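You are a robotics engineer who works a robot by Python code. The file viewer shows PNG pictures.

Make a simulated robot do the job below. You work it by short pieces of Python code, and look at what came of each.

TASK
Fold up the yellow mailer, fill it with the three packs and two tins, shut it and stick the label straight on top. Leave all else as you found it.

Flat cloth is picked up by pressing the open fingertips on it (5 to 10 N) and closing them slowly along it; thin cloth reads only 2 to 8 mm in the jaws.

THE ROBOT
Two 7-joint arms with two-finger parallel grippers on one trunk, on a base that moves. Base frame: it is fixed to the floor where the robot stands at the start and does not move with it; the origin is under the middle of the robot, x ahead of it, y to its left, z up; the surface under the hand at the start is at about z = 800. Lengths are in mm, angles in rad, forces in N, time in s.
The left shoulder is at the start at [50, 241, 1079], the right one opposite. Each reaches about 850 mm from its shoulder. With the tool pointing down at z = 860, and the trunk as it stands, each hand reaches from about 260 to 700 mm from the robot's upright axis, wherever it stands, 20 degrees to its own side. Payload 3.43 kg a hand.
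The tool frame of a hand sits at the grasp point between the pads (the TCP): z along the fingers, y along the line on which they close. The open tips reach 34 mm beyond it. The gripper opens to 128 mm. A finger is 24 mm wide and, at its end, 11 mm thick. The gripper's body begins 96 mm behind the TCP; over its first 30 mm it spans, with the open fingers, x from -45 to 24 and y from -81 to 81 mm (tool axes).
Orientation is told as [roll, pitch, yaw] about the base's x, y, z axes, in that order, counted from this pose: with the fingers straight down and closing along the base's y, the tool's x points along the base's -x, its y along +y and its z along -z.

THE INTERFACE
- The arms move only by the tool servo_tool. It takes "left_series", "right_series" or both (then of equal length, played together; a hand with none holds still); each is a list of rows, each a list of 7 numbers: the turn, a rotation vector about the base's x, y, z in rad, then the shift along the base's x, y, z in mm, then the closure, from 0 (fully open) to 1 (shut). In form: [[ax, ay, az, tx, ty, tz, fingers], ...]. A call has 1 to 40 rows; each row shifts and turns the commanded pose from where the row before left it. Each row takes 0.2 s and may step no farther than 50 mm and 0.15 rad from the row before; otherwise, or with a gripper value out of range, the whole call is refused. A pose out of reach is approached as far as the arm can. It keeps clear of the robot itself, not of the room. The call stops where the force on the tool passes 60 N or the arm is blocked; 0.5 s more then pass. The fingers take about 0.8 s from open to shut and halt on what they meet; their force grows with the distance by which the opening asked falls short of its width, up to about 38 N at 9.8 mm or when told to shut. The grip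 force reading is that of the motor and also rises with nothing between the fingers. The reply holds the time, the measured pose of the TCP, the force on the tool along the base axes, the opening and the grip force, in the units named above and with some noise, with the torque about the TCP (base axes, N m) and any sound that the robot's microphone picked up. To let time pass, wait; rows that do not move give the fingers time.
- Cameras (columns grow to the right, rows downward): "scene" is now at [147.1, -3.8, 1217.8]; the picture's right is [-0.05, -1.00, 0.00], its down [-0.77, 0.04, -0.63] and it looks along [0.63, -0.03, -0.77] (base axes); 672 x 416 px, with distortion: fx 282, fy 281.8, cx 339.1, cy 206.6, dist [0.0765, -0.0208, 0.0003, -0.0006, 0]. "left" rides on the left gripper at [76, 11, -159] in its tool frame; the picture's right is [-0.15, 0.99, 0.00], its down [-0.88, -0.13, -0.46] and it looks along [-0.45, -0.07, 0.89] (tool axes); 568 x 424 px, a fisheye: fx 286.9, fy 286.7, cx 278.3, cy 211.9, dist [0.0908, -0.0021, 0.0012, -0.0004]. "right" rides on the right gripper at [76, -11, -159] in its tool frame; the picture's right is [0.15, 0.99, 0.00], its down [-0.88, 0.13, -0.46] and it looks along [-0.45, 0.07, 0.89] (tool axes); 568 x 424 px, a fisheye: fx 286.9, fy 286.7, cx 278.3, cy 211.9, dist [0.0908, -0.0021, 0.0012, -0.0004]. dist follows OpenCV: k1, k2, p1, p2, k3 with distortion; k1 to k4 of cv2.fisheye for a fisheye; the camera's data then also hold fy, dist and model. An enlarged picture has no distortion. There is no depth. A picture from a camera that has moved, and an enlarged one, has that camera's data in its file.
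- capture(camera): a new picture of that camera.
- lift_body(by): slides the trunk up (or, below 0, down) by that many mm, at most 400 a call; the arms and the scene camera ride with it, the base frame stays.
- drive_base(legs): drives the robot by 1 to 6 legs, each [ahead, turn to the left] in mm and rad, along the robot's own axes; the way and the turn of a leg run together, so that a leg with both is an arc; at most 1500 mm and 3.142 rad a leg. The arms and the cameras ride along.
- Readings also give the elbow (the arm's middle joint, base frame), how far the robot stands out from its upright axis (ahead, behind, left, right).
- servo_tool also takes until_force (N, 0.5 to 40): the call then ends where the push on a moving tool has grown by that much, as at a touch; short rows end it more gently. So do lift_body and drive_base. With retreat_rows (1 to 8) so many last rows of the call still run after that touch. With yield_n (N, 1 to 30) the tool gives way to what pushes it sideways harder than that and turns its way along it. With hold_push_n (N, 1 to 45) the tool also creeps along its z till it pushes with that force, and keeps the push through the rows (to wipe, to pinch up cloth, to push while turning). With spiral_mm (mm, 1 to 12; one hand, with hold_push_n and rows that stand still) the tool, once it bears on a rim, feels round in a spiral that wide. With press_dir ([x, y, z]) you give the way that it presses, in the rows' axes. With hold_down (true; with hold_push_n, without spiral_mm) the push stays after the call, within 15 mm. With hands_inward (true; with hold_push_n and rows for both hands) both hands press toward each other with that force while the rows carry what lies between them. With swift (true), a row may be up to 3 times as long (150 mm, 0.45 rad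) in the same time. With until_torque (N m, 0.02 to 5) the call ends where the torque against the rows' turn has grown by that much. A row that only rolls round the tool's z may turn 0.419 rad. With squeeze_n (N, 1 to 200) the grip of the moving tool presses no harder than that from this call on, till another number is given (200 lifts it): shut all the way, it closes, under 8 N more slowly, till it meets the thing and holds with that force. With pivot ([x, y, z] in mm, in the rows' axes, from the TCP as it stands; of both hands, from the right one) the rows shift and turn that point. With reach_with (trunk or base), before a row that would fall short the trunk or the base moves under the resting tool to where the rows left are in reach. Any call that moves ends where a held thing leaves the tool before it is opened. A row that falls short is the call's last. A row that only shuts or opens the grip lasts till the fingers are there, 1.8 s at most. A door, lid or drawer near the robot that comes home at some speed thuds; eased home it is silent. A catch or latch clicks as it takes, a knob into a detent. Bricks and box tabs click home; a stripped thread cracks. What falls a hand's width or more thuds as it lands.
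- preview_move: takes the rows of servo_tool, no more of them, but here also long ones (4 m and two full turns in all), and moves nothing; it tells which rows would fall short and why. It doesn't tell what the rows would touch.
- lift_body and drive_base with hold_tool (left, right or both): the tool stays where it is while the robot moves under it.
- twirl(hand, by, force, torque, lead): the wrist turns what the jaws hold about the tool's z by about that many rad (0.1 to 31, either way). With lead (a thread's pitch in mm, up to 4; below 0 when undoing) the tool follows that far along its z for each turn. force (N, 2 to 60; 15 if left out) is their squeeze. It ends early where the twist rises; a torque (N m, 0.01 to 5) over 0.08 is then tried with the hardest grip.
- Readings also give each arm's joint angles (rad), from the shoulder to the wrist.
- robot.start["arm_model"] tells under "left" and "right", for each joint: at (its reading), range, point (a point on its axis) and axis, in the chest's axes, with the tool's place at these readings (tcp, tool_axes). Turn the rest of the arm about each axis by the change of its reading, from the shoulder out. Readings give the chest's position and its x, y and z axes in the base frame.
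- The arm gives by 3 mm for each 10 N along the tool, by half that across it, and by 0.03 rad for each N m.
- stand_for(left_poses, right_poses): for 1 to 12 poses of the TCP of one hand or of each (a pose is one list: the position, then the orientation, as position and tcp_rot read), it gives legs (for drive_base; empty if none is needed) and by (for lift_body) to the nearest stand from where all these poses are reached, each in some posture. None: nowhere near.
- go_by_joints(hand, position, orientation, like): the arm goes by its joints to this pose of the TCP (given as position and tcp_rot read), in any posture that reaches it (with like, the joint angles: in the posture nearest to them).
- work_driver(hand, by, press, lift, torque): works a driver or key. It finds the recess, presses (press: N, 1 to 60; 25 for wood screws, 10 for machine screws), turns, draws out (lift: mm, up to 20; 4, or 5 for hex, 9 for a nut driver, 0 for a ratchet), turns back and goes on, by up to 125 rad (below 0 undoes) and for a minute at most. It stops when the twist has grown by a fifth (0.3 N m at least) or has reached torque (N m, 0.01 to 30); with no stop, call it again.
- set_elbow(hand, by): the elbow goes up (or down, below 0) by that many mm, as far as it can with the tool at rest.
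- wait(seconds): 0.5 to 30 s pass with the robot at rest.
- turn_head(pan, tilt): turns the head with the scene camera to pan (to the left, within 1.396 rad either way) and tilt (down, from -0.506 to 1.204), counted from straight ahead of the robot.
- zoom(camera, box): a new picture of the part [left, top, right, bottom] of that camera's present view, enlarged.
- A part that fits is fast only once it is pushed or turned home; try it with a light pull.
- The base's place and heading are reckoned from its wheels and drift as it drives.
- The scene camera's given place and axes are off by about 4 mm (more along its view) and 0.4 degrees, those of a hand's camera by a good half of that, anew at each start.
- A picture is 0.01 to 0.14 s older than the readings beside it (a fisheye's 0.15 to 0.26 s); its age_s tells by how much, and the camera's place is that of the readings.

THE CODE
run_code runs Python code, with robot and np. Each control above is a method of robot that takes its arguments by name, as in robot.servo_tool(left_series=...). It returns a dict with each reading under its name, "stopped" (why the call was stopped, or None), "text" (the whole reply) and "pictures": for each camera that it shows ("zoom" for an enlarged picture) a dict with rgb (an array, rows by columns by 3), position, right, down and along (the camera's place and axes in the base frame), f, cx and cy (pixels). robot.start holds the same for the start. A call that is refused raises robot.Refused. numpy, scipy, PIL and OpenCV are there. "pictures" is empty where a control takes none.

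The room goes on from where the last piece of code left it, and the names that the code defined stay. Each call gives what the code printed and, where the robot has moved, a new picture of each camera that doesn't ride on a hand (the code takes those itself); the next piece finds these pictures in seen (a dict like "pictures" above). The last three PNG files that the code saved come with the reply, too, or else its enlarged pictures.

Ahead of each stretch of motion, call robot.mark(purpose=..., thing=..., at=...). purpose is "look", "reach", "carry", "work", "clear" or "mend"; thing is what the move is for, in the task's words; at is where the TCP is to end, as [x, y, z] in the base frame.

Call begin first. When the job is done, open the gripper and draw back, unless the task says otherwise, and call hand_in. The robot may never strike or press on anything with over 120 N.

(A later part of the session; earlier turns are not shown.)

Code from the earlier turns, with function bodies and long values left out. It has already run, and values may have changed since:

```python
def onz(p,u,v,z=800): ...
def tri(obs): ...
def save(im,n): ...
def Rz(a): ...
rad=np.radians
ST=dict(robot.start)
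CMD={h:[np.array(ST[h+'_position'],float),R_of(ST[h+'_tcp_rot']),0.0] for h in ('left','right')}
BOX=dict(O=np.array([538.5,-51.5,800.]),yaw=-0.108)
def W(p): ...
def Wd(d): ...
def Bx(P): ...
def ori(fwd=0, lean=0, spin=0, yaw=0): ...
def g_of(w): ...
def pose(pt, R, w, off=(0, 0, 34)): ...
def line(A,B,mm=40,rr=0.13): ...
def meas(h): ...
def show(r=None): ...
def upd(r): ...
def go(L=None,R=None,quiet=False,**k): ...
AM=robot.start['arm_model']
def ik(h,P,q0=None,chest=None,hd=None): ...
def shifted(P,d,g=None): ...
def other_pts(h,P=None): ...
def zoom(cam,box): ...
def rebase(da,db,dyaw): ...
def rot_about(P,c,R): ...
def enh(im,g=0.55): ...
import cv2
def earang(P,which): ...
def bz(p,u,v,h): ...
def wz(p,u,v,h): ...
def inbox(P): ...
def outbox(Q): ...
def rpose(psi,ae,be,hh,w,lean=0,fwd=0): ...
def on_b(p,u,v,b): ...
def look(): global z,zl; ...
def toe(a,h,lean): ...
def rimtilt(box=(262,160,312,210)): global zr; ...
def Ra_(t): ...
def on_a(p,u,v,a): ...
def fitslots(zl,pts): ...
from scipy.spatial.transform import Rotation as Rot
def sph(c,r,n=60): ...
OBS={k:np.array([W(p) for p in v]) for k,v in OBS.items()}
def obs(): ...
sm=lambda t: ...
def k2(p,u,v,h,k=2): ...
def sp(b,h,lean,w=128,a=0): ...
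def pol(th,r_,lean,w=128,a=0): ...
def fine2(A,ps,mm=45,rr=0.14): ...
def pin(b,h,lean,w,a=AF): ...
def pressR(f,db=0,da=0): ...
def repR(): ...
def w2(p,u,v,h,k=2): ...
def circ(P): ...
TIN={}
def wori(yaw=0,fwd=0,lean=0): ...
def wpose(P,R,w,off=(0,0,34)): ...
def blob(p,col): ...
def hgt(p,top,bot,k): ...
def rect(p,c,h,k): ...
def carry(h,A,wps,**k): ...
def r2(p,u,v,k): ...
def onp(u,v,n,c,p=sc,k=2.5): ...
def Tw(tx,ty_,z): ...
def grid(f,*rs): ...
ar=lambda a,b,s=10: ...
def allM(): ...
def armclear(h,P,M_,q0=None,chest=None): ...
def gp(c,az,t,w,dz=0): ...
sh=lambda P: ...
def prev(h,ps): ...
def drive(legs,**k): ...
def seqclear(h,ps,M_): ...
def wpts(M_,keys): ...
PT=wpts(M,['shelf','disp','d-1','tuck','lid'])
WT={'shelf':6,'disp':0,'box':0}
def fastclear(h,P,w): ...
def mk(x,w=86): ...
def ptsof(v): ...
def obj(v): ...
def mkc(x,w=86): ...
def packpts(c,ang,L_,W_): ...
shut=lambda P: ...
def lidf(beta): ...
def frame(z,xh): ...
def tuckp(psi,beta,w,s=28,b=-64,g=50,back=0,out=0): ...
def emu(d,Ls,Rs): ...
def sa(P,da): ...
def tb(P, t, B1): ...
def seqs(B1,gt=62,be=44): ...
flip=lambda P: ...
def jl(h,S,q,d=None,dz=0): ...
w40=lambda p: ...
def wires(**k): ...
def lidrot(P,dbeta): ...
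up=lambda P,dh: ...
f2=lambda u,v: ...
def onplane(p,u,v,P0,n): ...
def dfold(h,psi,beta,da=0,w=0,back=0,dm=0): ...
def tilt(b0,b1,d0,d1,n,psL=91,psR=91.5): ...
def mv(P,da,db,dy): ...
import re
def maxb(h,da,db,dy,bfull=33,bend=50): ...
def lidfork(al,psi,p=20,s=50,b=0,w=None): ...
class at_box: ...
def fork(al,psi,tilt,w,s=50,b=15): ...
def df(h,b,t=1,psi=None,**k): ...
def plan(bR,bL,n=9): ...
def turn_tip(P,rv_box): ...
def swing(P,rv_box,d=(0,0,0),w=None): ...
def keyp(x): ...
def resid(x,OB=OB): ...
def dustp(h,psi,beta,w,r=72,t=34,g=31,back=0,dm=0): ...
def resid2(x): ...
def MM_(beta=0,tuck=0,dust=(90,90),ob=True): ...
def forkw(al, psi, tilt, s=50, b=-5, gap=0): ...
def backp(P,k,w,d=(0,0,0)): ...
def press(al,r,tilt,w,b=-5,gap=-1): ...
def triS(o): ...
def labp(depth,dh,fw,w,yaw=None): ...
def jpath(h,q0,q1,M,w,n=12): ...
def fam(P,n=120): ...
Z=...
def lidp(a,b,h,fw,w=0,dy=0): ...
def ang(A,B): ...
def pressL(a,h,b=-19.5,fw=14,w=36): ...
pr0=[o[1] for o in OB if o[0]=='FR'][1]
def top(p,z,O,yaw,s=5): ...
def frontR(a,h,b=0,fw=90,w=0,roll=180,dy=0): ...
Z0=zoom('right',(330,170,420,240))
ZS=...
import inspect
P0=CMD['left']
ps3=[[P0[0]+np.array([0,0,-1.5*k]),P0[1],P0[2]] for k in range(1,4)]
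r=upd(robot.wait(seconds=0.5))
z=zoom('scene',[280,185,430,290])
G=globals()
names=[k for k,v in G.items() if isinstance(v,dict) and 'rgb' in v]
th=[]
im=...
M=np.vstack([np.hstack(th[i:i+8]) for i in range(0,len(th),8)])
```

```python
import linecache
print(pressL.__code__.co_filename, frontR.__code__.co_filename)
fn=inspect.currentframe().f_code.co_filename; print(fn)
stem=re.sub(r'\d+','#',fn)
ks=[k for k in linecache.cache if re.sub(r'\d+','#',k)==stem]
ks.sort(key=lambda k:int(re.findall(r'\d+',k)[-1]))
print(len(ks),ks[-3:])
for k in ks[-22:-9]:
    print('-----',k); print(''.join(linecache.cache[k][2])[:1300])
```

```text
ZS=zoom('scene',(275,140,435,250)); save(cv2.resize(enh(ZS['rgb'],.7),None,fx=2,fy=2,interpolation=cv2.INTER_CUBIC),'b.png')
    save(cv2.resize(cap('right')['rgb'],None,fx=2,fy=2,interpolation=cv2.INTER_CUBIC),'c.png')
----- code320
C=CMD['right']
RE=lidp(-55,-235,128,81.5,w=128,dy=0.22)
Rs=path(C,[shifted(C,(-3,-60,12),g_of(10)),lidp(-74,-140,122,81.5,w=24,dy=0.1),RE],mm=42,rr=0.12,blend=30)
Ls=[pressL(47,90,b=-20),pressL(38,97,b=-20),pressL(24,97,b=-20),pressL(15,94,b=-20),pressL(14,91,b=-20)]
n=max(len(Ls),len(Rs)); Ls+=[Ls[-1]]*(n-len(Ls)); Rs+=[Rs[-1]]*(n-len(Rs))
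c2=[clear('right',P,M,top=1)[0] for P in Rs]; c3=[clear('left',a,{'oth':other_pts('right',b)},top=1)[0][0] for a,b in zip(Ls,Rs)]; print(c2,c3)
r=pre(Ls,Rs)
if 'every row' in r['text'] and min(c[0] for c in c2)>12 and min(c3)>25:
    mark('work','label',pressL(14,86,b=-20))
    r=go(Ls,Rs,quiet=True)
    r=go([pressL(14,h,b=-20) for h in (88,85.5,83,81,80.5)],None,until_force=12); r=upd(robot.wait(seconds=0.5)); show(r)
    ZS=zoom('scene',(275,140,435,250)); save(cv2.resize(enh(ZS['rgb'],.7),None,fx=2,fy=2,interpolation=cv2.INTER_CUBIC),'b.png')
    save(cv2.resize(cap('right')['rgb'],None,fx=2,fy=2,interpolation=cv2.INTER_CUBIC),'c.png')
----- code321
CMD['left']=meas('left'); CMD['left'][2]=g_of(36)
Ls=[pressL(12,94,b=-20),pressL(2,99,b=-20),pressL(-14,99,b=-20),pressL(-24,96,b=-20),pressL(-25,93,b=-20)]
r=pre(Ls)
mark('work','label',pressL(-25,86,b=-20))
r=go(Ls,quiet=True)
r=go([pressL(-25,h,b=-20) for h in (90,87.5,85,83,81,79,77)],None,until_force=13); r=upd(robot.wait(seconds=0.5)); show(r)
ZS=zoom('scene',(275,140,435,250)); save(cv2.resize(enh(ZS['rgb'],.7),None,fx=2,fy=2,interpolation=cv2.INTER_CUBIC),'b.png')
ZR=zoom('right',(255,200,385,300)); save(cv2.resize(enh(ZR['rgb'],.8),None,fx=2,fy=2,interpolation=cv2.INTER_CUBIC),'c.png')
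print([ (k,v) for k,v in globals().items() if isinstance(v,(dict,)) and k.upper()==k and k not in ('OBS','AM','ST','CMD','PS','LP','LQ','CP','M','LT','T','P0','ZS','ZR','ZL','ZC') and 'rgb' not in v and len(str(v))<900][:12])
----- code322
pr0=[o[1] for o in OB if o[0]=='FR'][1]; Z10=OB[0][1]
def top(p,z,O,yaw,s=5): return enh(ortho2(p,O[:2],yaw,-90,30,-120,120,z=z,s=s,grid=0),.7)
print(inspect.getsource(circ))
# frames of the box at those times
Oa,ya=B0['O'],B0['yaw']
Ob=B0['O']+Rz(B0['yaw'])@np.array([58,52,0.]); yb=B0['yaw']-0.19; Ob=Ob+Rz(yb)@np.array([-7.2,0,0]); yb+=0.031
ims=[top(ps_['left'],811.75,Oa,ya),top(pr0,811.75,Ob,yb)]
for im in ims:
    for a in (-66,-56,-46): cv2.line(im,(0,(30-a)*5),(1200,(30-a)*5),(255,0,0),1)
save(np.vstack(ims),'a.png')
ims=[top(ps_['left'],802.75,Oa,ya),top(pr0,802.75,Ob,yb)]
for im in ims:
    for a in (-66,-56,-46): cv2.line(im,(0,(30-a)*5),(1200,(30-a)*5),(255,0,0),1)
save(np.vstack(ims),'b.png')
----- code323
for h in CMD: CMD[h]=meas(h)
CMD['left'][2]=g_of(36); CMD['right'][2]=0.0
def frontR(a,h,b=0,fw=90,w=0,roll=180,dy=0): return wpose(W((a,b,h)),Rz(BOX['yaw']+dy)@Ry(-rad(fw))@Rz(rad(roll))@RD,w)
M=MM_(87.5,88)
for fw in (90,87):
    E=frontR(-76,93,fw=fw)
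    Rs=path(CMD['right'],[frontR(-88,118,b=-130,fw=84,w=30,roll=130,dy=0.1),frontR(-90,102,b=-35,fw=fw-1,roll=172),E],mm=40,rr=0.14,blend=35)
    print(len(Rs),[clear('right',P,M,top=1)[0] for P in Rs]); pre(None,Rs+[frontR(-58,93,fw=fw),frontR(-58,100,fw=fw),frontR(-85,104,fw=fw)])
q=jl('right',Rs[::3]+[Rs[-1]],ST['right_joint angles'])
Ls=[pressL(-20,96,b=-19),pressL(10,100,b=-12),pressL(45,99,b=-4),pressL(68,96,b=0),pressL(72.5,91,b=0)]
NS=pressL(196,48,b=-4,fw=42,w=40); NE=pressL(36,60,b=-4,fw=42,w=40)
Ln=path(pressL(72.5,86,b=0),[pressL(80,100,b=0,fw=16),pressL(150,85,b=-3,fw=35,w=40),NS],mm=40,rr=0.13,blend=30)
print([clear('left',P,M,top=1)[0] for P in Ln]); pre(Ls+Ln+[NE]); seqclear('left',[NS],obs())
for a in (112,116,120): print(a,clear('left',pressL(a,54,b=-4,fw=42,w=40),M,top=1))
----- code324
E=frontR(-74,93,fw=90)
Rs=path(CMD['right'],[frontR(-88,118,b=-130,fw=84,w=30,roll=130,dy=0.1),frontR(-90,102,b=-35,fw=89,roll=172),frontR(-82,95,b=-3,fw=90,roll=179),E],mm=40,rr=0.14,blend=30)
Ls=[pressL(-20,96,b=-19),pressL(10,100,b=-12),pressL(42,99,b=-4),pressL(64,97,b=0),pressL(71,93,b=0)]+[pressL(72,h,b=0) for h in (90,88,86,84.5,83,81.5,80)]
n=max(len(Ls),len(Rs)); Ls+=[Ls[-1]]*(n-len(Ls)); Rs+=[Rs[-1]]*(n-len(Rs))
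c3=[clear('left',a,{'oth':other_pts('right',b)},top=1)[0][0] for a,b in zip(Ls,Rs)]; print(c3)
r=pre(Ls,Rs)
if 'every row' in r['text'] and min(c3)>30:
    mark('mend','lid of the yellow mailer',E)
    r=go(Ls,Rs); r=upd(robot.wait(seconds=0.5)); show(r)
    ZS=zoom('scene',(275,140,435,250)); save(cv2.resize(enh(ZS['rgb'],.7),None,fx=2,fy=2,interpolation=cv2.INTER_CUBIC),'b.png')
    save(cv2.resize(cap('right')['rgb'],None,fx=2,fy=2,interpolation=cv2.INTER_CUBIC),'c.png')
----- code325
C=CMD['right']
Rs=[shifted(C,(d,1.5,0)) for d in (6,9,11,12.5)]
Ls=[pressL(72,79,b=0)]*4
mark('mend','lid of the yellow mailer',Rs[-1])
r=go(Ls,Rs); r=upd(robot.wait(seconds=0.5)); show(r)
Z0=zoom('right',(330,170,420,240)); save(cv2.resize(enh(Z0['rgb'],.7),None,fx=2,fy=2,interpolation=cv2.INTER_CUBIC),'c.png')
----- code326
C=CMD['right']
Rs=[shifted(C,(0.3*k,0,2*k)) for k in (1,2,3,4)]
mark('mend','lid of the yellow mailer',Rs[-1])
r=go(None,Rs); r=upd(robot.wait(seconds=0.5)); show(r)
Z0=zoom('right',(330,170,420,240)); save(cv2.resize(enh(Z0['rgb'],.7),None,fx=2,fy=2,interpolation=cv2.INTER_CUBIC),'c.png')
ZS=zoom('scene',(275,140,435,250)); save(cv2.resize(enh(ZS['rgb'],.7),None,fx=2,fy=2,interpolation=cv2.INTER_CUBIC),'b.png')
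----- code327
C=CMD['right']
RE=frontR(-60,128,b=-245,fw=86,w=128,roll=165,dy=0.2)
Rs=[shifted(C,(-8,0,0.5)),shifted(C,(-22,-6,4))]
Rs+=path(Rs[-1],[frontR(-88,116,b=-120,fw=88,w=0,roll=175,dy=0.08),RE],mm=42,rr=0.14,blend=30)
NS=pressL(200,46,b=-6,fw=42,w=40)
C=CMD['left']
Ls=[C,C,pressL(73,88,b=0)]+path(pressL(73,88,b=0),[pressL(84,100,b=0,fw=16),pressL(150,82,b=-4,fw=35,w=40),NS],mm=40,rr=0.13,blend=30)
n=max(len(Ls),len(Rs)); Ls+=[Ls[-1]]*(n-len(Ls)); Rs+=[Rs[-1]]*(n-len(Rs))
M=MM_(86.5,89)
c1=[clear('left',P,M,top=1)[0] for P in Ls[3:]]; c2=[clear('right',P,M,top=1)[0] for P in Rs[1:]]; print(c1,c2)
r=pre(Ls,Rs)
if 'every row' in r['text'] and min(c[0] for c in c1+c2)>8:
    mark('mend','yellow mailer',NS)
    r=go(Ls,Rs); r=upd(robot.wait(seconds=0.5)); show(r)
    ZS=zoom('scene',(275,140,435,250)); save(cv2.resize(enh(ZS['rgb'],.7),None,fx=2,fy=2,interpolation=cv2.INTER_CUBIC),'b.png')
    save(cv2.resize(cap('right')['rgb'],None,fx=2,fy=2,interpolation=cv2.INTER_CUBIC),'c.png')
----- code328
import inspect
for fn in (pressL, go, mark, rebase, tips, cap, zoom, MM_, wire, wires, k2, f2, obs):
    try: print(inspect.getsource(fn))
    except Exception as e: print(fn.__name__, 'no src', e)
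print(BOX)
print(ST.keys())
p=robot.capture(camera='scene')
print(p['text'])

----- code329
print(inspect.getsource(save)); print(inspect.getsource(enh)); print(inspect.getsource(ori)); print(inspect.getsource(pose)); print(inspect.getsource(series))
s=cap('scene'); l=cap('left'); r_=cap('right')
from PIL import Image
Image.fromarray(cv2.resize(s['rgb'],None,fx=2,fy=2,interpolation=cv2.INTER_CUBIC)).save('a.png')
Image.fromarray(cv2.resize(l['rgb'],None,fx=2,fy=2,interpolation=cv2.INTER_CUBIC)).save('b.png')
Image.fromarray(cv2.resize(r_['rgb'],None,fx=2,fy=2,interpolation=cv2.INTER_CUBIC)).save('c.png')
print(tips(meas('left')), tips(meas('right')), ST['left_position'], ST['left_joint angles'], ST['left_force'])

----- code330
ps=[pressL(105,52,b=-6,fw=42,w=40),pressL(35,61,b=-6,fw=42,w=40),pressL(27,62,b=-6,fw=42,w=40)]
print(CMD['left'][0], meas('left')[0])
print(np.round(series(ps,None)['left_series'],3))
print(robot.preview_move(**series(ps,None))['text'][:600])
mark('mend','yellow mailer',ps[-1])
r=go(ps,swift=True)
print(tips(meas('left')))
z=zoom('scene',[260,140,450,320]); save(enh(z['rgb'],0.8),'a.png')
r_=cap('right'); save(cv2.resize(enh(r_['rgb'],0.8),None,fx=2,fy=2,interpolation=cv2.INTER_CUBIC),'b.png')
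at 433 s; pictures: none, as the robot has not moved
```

```python
for k,(u,v,h) in {'fw L':(187,589,79),'fw R':(1166,516,79),'lid L':(221,535,87.5),'lid R':(1127,467,87.5),'back L':(199,100,80),'BL':(181,112,80)}.items(): print(k,k2(z,u,v,h))
save(cv2.resize(enh(ZS['rgb'],.75),None,fx=2,fy=2,interpolation=cv2.INTER_CUBIC),'a.png')
save(cv2.resize(enh(Z['rgb'],.75),None,fx=2,fy=2,interpolation=cv2.INTER_CUBIC),'b.png')
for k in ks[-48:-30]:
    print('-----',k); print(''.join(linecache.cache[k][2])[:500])
```

```text
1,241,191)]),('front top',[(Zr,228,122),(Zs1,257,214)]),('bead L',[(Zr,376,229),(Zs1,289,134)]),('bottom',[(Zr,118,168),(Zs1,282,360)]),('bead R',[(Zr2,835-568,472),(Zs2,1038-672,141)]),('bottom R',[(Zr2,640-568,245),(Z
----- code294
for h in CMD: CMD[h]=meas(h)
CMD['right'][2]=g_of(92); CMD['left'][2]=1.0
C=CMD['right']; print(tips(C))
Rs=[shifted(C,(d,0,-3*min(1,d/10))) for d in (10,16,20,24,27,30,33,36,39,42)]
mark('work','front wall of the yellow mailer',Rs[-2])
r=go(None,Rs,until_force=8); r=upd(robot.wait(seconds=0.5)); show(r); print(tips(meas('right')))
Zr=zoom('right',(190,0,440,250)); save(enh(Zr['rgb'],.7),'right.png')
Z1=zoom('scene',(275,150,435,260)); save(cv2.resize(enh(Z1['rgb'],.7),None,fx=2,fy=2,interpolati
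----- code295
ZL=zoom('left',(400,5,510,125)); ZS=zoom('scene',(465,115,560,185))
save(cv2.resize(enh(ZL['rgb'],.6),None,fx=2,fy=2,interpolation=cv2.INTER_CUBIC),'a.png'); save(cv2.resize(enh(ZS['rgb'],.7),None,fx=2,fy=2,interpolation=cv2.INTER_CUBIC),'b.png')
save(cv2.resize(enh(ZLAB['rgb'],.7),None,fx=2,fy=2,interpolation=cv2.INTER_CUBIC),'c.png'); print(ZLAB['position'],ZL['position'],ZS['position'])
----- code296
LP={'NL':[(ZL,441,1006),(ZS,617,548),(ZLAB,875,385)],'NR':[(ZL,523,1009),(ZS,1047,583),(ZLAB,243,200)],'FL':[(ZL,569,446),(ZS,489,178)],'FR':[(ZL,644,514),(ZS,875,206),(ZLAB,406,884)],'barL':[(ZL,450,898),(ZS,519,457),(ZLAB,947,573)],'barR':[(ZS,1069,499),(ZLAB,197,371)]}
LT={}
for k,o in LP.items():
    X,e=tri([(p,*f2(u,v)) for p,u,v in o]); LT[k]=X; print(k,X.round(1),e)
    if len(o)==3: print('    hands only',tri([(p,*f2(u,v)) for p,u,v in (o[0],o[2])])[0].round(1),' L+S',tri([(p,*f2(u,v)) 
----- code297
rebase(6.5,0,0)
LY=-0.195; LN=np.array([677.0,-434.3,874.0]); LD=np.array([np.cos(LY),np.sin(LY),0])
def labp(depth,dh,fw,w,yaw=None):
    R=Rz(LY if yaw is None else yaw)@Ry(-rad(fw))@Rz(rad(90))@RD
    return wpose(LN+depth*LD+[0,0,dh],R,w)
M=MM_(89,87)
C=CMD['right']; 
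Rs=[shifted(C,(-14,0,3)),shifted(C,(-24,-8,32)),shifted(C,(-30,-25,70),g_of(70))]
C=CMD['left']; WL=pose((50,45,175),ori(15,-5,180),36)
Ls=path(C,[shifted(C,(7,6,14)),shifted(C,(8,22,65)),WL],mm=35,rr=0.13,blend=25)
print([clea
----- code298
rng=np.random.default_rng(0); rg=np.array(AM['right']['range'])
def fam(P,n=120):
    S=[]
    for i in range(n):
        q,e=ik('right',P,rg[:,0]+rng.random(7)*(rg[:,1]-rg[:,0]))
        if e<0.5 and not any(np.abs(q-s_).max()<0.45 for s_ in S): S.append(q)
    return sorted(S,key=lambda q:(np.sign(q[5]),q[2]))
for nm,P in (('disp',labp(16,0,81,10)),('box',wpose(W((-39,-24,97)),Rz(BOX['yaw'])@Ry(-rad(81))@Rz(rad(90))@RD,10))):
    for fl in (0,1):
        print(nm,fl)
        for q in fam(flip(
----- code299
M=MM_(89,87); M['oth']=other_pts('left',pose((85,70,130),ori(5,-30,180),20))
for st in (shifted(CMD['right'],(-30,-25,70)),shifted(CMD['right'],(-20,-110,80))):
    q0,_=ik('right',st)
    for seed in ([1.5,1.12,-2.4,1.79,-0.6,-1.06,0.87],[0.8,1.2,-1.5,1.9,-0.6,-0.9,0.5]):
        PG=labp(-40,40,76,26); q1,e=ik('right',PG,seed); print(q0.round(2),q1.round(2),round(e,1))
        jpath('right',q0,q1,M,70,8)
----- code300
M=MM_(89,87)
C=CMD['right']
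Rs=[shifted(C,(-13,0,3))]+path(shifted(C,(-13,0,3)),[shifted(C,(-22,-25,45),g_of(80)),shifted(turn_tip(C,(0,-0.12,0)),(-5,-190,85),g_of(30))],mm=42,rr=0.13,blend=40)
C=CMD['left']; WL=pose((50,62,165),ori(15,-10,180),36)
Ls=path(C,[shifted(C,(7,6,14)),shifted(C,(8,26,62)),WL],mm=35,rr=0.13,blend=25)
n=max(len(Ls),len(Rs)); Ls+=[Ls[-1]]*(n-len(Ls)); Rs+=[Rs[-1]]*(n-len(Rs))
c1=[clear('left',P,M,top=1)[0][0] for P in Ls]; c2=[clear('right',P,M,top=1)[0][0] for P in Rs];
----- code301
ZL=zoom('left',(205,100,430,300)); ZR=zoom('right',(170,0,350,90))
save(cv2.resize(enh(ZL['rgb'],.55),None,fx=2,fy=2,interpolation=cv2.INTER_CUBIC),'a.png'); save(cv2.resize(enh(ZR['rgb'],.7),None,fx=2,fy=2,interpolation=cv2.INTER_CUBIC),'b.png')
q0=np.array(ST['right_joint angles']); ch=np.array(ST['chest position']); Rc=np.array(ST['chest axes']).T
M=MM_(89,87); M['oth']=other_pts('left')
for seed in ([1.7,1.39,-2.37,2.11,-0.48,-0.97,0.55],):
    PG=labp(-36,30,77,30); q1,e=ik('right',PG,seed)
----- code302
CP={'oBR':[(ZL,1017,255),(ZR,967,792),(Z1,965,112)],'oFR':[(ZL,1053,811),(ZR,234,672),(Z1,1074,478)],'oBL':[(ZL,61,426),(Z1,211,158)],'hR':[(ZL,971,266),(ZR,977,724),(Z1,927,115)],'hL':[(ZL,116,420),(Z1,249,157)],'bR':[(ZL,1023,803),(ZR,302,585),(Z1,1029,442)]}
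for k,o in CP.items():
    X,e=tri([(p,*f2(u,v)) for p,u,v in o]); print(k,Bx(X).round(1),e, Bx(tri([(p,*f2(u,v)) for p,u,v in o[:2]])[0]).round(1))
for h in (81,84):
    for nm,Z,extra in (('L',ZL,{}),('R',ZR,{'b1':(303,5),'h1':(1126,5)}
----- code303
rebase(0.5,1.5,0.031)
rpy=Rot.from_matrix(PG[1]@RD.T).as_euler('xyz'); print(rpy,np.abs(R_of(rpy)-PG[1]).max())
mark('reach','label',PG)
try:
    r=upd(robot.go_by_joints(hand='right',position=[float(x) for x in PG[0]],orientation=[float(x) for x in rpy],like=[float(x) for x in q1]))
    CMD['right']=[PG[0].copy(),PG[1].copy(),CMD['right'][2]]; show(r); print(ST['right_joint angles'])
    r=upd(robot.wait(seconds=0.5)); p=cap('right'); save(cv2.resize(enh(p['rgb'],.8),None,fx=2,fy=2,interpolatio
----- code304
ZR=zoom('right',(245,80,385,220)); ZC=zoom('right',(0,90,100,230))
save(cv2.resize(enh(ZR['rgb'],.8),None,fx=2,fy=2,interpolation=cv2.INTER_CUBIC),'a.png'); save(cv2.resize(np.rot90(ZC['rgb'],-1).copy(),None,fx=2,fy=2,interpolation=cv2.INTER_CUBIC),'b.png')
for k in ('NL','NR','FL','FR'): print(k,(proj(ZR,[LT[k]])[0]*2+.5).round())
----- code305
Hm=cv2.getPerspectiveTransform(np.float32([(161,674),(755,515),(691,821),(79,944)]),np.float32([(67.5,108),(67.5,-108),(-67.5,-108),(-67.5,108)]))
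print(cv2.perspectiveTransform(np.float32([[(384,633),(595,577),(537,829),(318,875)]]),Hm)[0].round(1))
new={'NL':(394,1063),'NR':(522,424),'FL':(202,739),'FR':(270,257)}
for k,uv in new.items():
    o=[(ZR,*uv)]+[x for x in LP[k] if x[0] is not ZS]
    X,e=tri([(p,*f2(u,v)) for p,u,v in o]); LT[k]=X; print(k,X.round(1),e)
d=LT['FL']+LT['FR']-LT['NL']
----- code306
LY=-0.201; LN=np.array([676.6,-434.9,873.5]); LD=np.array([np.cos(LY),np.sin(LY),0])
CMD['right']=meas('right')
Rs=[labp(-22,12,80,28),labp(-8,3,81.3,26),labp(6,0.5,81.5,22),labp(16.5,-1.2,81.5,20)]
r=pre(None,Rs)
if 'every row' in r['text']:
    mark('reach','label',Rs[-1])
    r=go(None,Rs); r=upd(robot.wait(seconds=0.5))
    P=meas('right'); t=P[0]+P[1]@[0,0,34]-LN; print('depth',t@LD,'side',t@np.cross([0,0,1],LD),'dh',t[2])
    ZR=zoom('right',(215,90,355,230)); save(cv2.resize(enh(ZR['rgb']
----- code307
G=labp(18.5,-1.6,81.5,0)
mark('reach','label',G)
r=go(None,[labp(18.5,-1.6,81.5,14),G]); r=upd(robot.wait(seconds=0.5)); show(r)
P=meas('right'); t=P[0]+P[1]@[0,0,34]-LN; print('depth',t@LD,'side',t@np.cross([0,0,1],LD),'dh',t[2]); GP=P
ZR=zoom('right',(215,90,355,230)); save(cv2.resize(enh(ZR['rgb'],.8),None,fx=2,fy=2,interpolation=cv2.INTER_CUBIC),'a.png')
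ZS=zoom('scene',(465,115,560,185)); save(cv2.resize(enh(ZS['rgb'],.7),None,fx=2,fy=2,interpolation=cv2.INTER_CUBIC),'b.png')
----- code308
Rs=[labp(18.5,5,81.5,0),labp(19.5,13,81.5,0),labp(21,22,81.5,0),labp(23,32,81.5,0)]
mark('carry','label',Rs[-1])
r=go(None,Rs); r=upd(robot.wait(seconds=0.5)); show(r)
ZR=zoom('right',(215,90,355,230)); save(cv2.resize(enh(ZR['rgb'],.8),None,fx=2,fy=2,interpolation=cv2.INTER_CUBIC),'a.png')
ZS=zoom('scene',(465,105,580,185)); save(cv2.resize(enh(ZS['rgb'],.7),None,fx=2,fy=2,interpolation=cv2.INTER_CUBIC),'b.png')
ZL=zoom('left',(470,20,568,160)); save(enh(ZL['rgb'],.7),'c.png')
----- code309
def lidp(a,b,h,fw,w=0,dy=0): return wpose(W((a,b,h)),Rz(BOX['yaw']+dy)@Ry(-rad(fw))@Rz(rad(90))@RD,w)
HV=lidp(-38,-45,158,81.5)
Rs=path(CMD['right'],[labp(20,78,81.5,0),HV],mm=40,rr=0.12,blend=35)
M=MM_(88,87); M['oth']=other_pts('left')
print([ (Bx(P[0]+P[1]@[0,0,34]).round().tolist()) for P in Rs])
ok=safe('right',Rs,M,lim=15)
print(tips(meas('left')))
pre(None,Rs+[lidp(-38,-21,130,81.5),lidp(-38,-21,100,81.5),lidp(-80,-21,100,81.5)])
at 433 s; pictures: a.png, b.png
```

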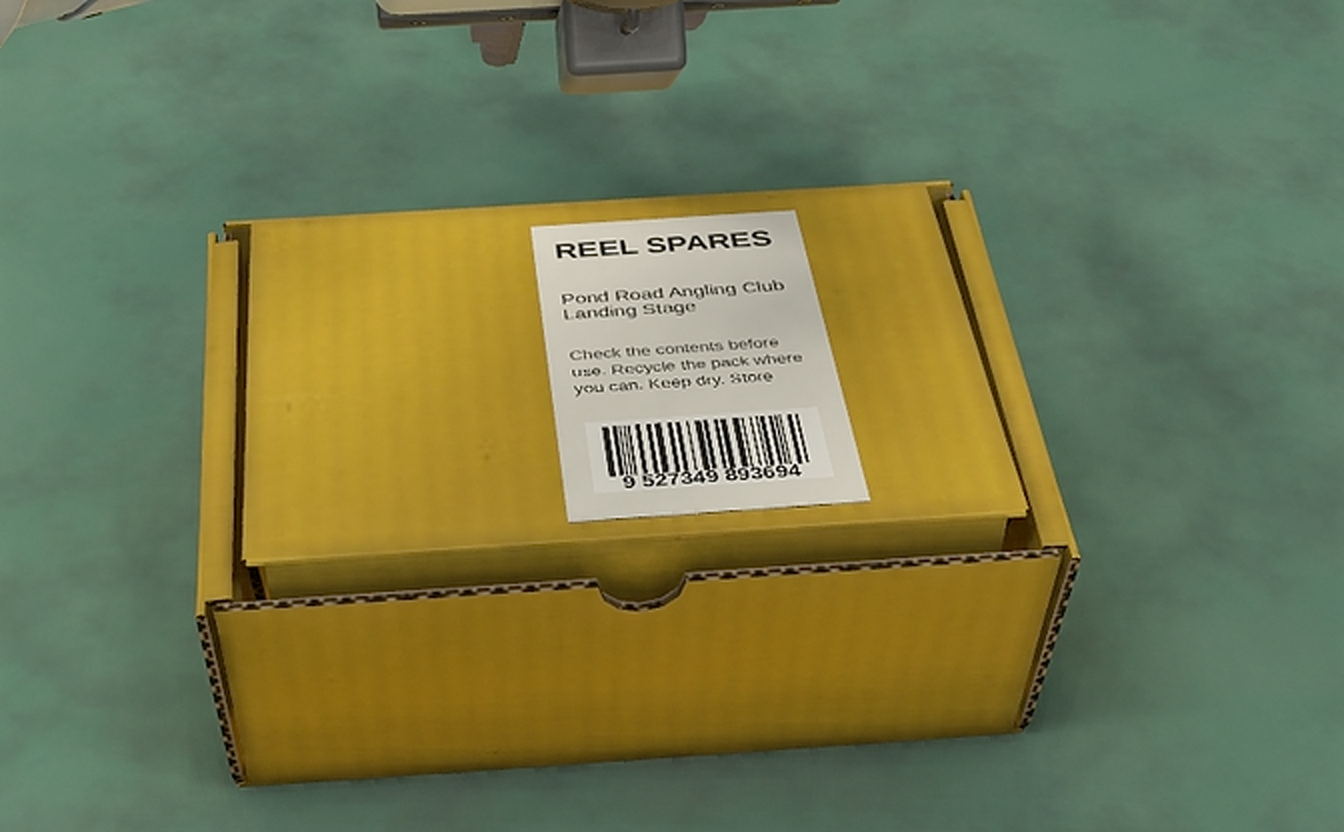

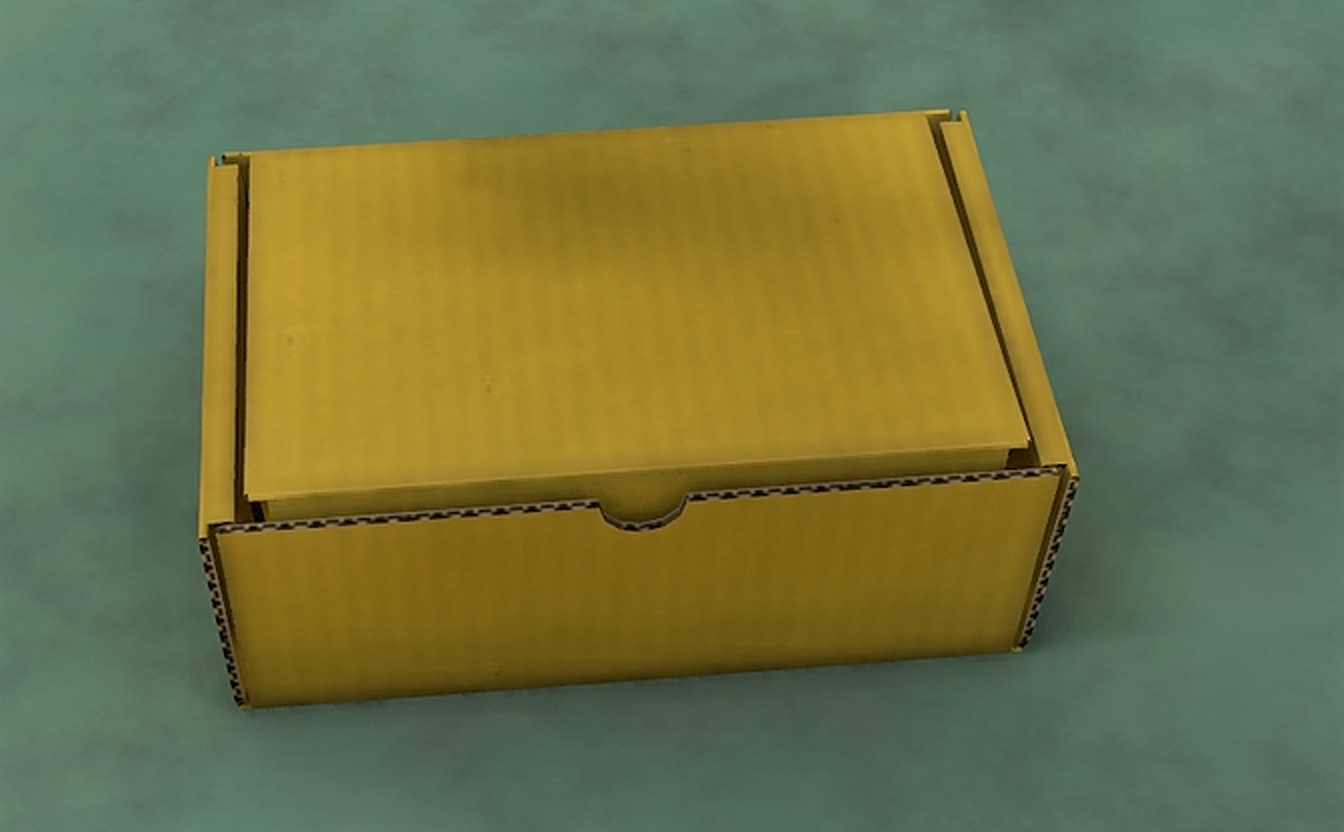

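```python
from scipy.optimize import brentq
def ridge(p,hl,rl,bl,fl):
    Hh=k2(p,*hl,81); 
    out=[]
    for h in (82,85,88,91): out.append((h,round(float(np.hypot(k2(p,*rl,h)[0]-Hh[0],h-81)),1)))
    return 'back lean',(Hh-k2(p,*bl,81))[0].round(1),'side len',(k2(p,*bl,81)-k2(p,*fl,81))[0].round(1),out
print('squared   ',ridge(Z,(223,154),(246,496),(209,157),(199,538)))
print('before jog',ridge(ZS,(226,222),(243,561),(209,234),(197,615)))
print('now       ',ridge(z,(199,100),(221,535),(181,112),(168,594)))
zz_=dict(z); zz_['position']=np.array(z['position'])-[0,0,3]
print('after jog ',ridge(zz_,(198,98),(220,530),(181,109),(167,591)))
```

```text
squared    ('back lean', np.float64(0.9), 'side len', np.float64(133.9), [(82, 123.6), (85, 126.1), (88, 128.5), (91, 131.1)])
before jog ('back lean', np.float64(4.6), 'side len', np.float64(133.4), [(82, 123.1), (85, 125.6), (88, 128.0), (91, 130.6)])
now        ('back lean', np.float64(3.6), 'side len', np.float64(133.7), [(82, 124.7), (85, 126.6), (88, 128.5), (91, 130.4)])
after jog  ('back lean', np.float64(3.3), 'side len', np.float64(133.0), [(82, 123.2), (85, 125.1), (88, 127.0), (91, 129.0)])
at 433 s; pictures: none, as the robot has not moved
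```

```python
Ob_=np.array([616.92361975,-43.80138616,800.]); yb_=0.02117
def onb(p,u,v,b,O,yaw):
    u,v=f2(u,v); X=np.array(onz(p,u,v,850)).ravel(); c=np.array(p['position']); 
    X=(X-O)@Rz(yaw); c=(c-O)@Rz(yaw); t=(b-c[1])/(X[1]-c[1]); return (c+t*(X-c)).round(1)
print((np.array(Z0['position'])-Ob_)@Rz(yb_))
for nm,(u,v),b in (('tuck top',(744,720),-91),('tuck low',(709,833),-91),('ridge end',(816,706),-96.6),('fw top',(947,885),-105),('fw low',(848,1134),-105),('side top',(1024,906),-108.5),('side low',(938,1134),-108.5)):
    print(nm,onb(Z0,u,v,b,Ob_,yb_))
zq_=zoom('scene',[292,240,322,280]); za2=zoom('scene',[395,235,425,275]); zn=zoom('scene',[340,240,372,266])
save(np.hstack([enh(zq_['rgb'],0.5),enh(za2['rgb'],0.5)]),'a.png')
```

```text
[-252.41223303   12.6678002   177.29764276]
tuck top [-60.2 -91.   87.6]
tuck low [-61.1 -91.   79.4]
ridge end [-58.  -96.6  88.3]
fw top [ -66.5 -105.    80.6]
fw low [ -67.1 -105.    60.8]
side top [ -69.7 -108.5   81.5]
side low [ -71.1 -108.5   64.2]
at 433 s; pictures: a.png
```

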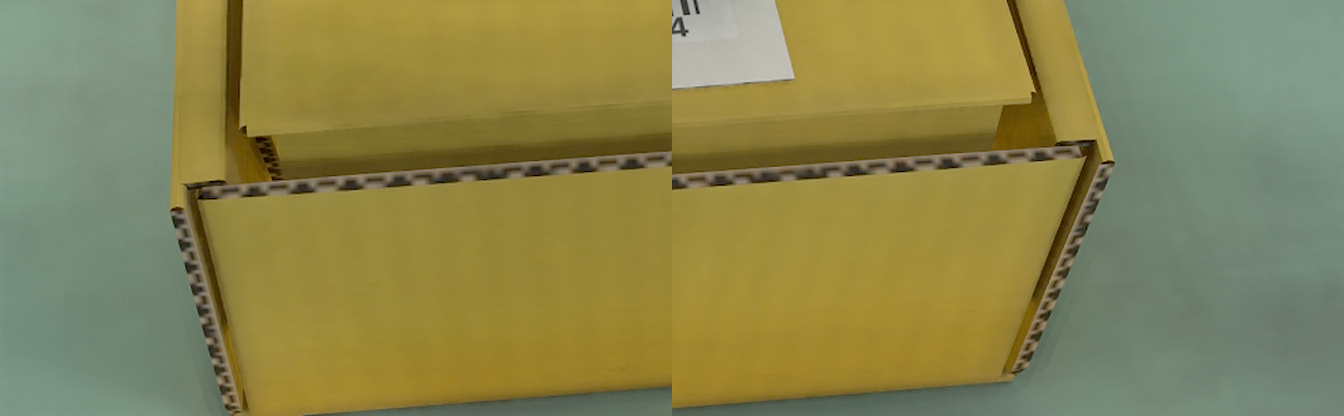

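```python
ZL=zoom('left',(90,30,420,270)); ZS=zoom('scene',(280,185,430,290))
save(cv2.resize(enh(ZL['rgb'],.7),None,fx=2,fy=2,interpolation=cv2.INTER_CUBIC),'a.png')
save(cv2.resize(enh(ZS['rgb'],.7),None,fx=2,fy=2,interpolation=cv2.INTER_CUBIC),'b.png')
print({k:np.round(v).tolist() for k,v in OBS.items()} if len(str(OBS))<3000 else list(OBS))
```

```text
['nut', 'spool', 'knob', 'reel', 'board', 'shelf', 'brack', 'poster', 'pbase', 'wall', 'disp', 'parts']
at 433 s; pictures: a.png, b.png
```

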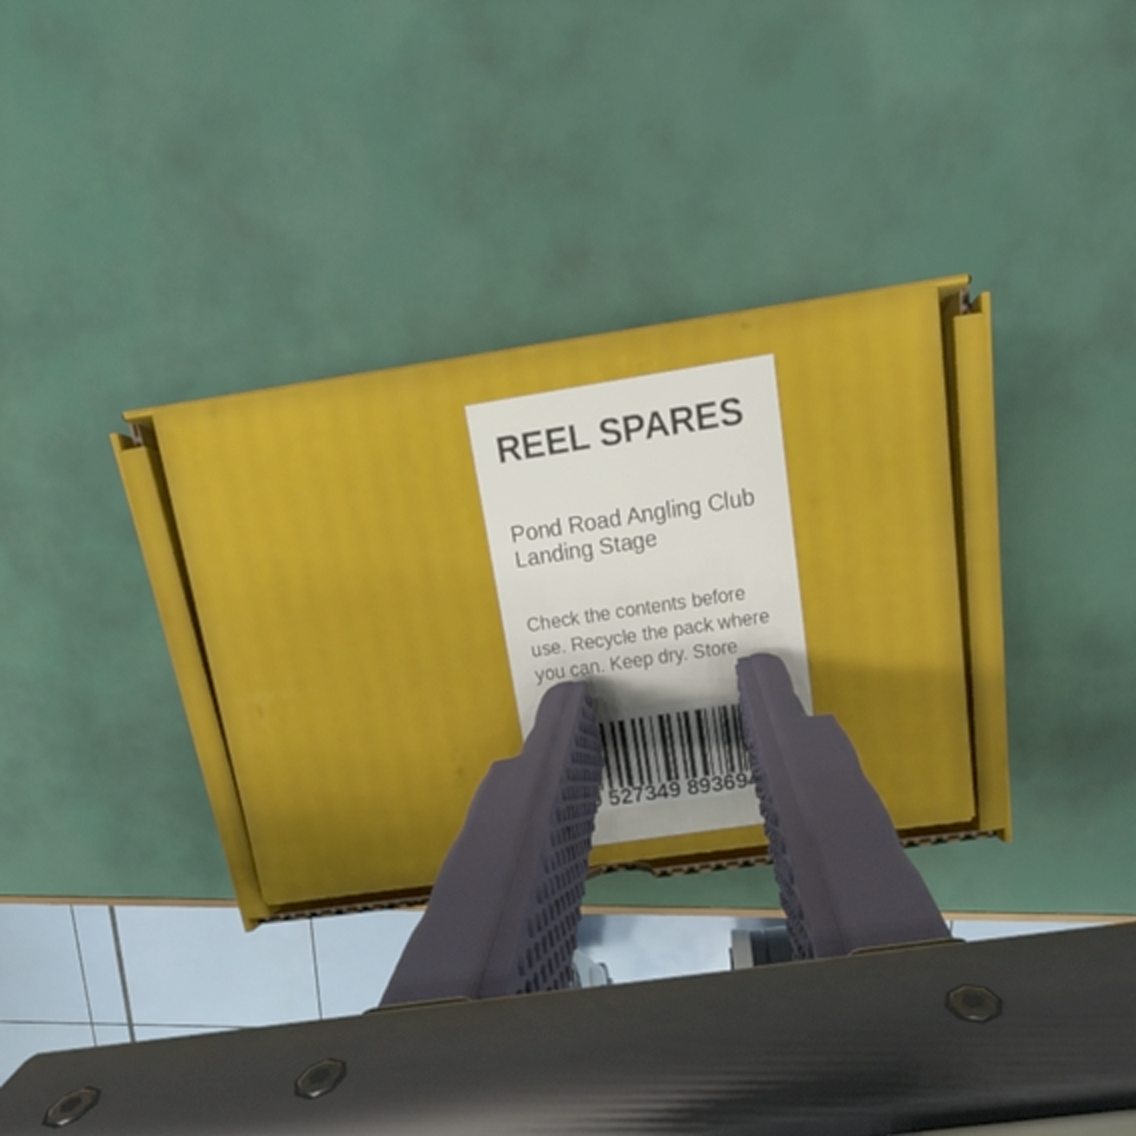

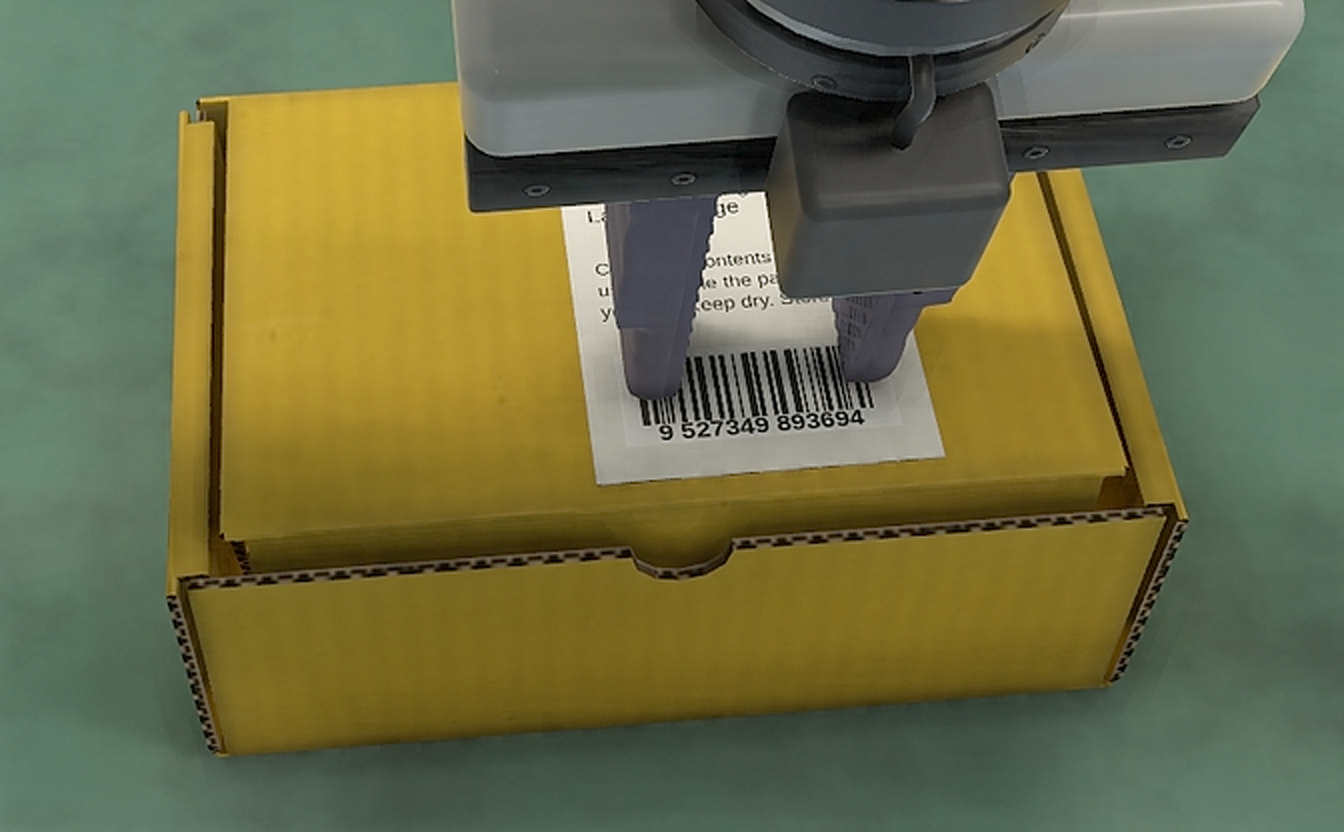

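```python
CP={'oBL':[(ZL,110,435),(ZS,180,112)],'hL':[(ZL,124,412),(ZS,199,99)],'oFL':[(ZL,246,931),(ZS,168,596)],'rL':[(ZL,264,907),(ZS,221,535)],'rR':[(ZL,975,821),(ZS,1127,469)],'oFR':[(ZL,1012,840),(ZS,1188,519)]}
for k,o in CP.items():
    X,e=tri([(p,*f2(u,v)) for p,u,v in o]); print(k,Bx(X).round(1),e)
print(Bx(ZL['position']).round())
for k,(u,v,h) in {'oBL':(110,435,80),'oBR':(990,292,80),'oFL':(246,931,80),'oFR':(1012,840,80),'hL':(124,412,80),'hR':(970,275,80),'rL':(264,907,85.5),'rR':(975,821,85.5),'labBL':(466,406,82.3),'labBR':(774,354,82.3)}.items(): print(k,k2(ZL,u,v,h))
print({k:(v.min(0).round().tolist(),v.max(0).round().tolist()) for k,v in obs().items()})
print(AM['right']['range'],AM['left']['range'])
```

```text
oBL [ 67.1 110.1  75.5] [0.6, 0.6]
hL [ 72.2 105.6  74.2] [0.6, 0.6]
oFL [-69.9 109.6  76.8] [0.6, 0.6]
rL [-60.8  97.5  84.7] [0.4, 0.4]
rR [-61.4 -97.5  85.9] [0.5, 0.5]
oFR [ -70.5 -109.8   78.5] [0.2, 0.2]
[  2. -32. 293.]
oBL [ 66.2 107.7  80. ]
oBR [  64.6 -110.7   80. ]
oFL [-68.6 108.   80. ]
oFR [ -70.  -109.5   80. ]
hL [ 70.8 102.5  80. ]
hR [  68.9 -106.3   80. ]
rL [-60.4  97.4  85.5]
rR [-61.6 -98.2  85.5]
labBL [58.5 16.2 82.3]
labBR [ 58.6 -59.   82.3]
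{'nut': ([-6.0, 295.0, 1.0], [16.0, 315.0, 23.0]), 'spool': ([-6.0, 343.0, -0.0], [32.0, 378.0, 36.0]), 'knob': ([46.0, 474.0, 49.0], [77.0, 505.0, 79.0]), 'reel': ([16.0, 481.0, 47.0], [106.0, 567.0, 161.0]), 'board': ([-54.0, 245.0, 10.0], [184.0, 448.0, 10.0]), 'shelf': ([216.0, -507.0, 282.0], [477.0, -29.0, 600.0]), 'brack': ([271.0, -480.0, 167.0], [474.0, -63.0, 282.0]), 'poster': ([311.0, 218.0, 10.0], [498.0, 542.0, 264.0]), 'pbase': ([311.0, 211.0, 6.0], [518.0, 344.0, 6.0]), 'wall': ([391.0, -675.0, 0.0], [526.0, 316.0, 400.0]), 'disp': ([120.0, -480.0, 0.0], [283.0, -332.0, 76.0]), 'parts': ([153.0, 248.0, 9.0], [295.0, 406.0, 89.0])}
[[-1.15192, 2.96706], [-0.40143, 2.56563], [-2.56563, 2.56563], [0.03491, 2.51327], [-2.86234, 2.86234], [-2.00713, 2.00713], [-3.00197, 3.00197]] [[-1.15192, 2.96706], [-0.40143, 2.56563], [-2.56563, 2.56563], [0.03491, 2.51327], [-2.86234, 2.86234], [-2.00713, 2.00713], [-3.00197, 3.00197]]
at 433 s; pictures: none, as the robot has not moved
```

```python
rebase(-1.0,-0.5,-0.005)
for h in CMD: CMD[h]=meas(h)
CMD['left'][2]=g_of(36); CMD['right'][2]=0.0
PIV=np.array([67.5,0,0.])
def tiltP(P,th,d=(0,0,0)):
    Q=rot_about(P,W(PIV),Rot.from_rotvec(Wd([0,rad(th),0])).as_matrix()); return shifted(Q,d)
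def sideP(s,a,h,delta,phi,w,cam=1,gap=0):
    # s=+1 left wall, -1 right wall; tool z makes angle delta with inward normal; phi = pitch-down of its a-h part (0 forward, 90 down)
    zt=np.array([np.sin(rad(delta))*np.cos(rad(phi)),-s*np.cos(rad(delta)),-np.sin(rad(delta))*np.sin(rad(phi))])
    n=np.array([0,-s,0.]); x=n-zt*(n@zt); x/=np.linalg.norm(x); xt=cam*x; y=np.cross(zt,xt)
    R=Rz(BOX['yaw'])@np.column_stack([xt,y,zt])
    return wpose(W((a,s*(108.5+gap),h)),R,w,off=(12*cam,0,34))
for sp in (90,270):
    P=pose((1,45,84),ori(0,0,sp),127); q=ST['left_joint angles']
    for pp in line(CMD['left'],P,50,0.2): q,e=ik('left',pp,q)
    print(sp,e.round(1),q.round(2),'cam side',Bx(P[0]+P[1]@[76,0,-159]).round())
def run(h,S,q):
    worst=0; qs=[]
    for i in range(1,len(S)):
        for pp in line(S[i-1],S[i],60,0.25):
            q,e=ik(h,pp,q); worst=max(worst,e)
        qs.append(q)
    return worst,qs
rgR=np.array(AM['right']['range'])
for de in (45,60):
  for ph in (20,35):
    for cam in (1,-1):
        P=sideP(-1,-30,50,de,ph,40,cam)
        wst,qs=run('right',[CMD['right'],P,tiltP(P,30),tiltP(P,58)],ST['right_joint angles'])
        low=min(other_pts('right',Q)[:,2].min() for Q in (P,tiltP(P,30),tiltP(P,58)))
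        print('R',de,ph,cam,'err',round(wst,1),'turn',np.linalg.norm(Rot.from_matrix(P[1]@CMD['right'][1].T).as_rotvec()).round(2),'low',low.round(),[q.round(1).tolist() for q in qs])
```

```text
90 0.0 [ 1.71  0.2  -1.77  1.52 -1.42  1.41 -0.25] cam side [  1. -31. 277.]
270 0.0 [ 1.76  0.18 -1.84  1.52 -1.37  1.35  2.89] cam side [  1. 121. 277.]
R 45 20 1 err 0.0 turn 1.77 low -3.0 [[0.9, 1.3, -1.8, 2.1, -1.9, -0.4, -1.6], [1.0, 1.3, -1.4, 2.1, -1.3, 0.4, -1.6], [1.2, 1.0, -1.4, 1.6, -1.1, 1.0, -1.3]]
R 45 20 -1 err 0.0 turn 1.57 low -3.0 [[0.9, 1.3, -1.8, 2.1, -1.9, -0.4, 1.6], [1.0, 1.3, -1.4, 2.1, -1.3, 0.4, 1.5], [1.3, 1.0, -1.4, 1.6, -1.1, 1.0, 1.8]]
R 45 35 1 err 0.0 turn 1.68 low 14.0 [[1.1, 1.4, -1.8, 2.1, -2.1, -0.1, -1.1], [1.1, 1.2, -1.4, 1.9, -1.2, 0.7, -1.4], [1.3, 0.9, -1.4, 1.4, -1.0, 1.3, -1.2]]
R 45 35 -1 err 0.0 turn 1.72 low 14.0 [[0.4, 1.4, -1.0, 2.1, -0.5, 0.1, 0.4], [1.0, 1.2, -1.2, 1.9, -1.2, 0.7, 1.7], [1.2, 0.9, -1.3, 1.4, -1.0, 1.3, 1.9]]
R 60 20 1 err 76.1 turn 1.76 low 6.0 [[0.9, 1.3, -1.9, 2.3, -1.1, -0.7, -2.4], [2.1, 1.1, -2.5, 2.3, 0.4, -0.4, -3.0], [2.2, 0.8, -2.5, 2.1, 1.0, -0.3, -3.0]]
R 60 20 -1 err 0.0 turn 1.47 low 6.0 [[0.8, 1.3, -1.7, 2.3, -1.1, -0.6, 0.7], [1.7, 1.3, -2.0, 2.3, 0.9, -0.5, -0.5], [1.7, 1.0, -1.8, 1.7, 1.9, -0.9, -1.0]]
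R 60 35 1 err 112.6 turn 1.7 low 17.0 [[1.3, 1.3, -2.1, 2.3, -0.4, -0.5, -2.8], [2.1, 1.0, -2.5, 2.2, 0.7, -0.4, -3.0], [2.2, 0.7, -2.5, 2.1, 1.2, -0.4, -3.0]]
R 60 35 -1 err 0.0 turn 1.61 low 17.0 [[0.9, 1.4, -1.7, 2.3, -0.3, -0.4, 0.2], [1.5, 1.2, -1.7, 2.1, 1.5, -0.7, -0.8], [1.5, 0.8, -1.6, 1.4, 2.0, -1.3, -1.0]]
at 433 s; pictures: none, as the robot has not moved
```

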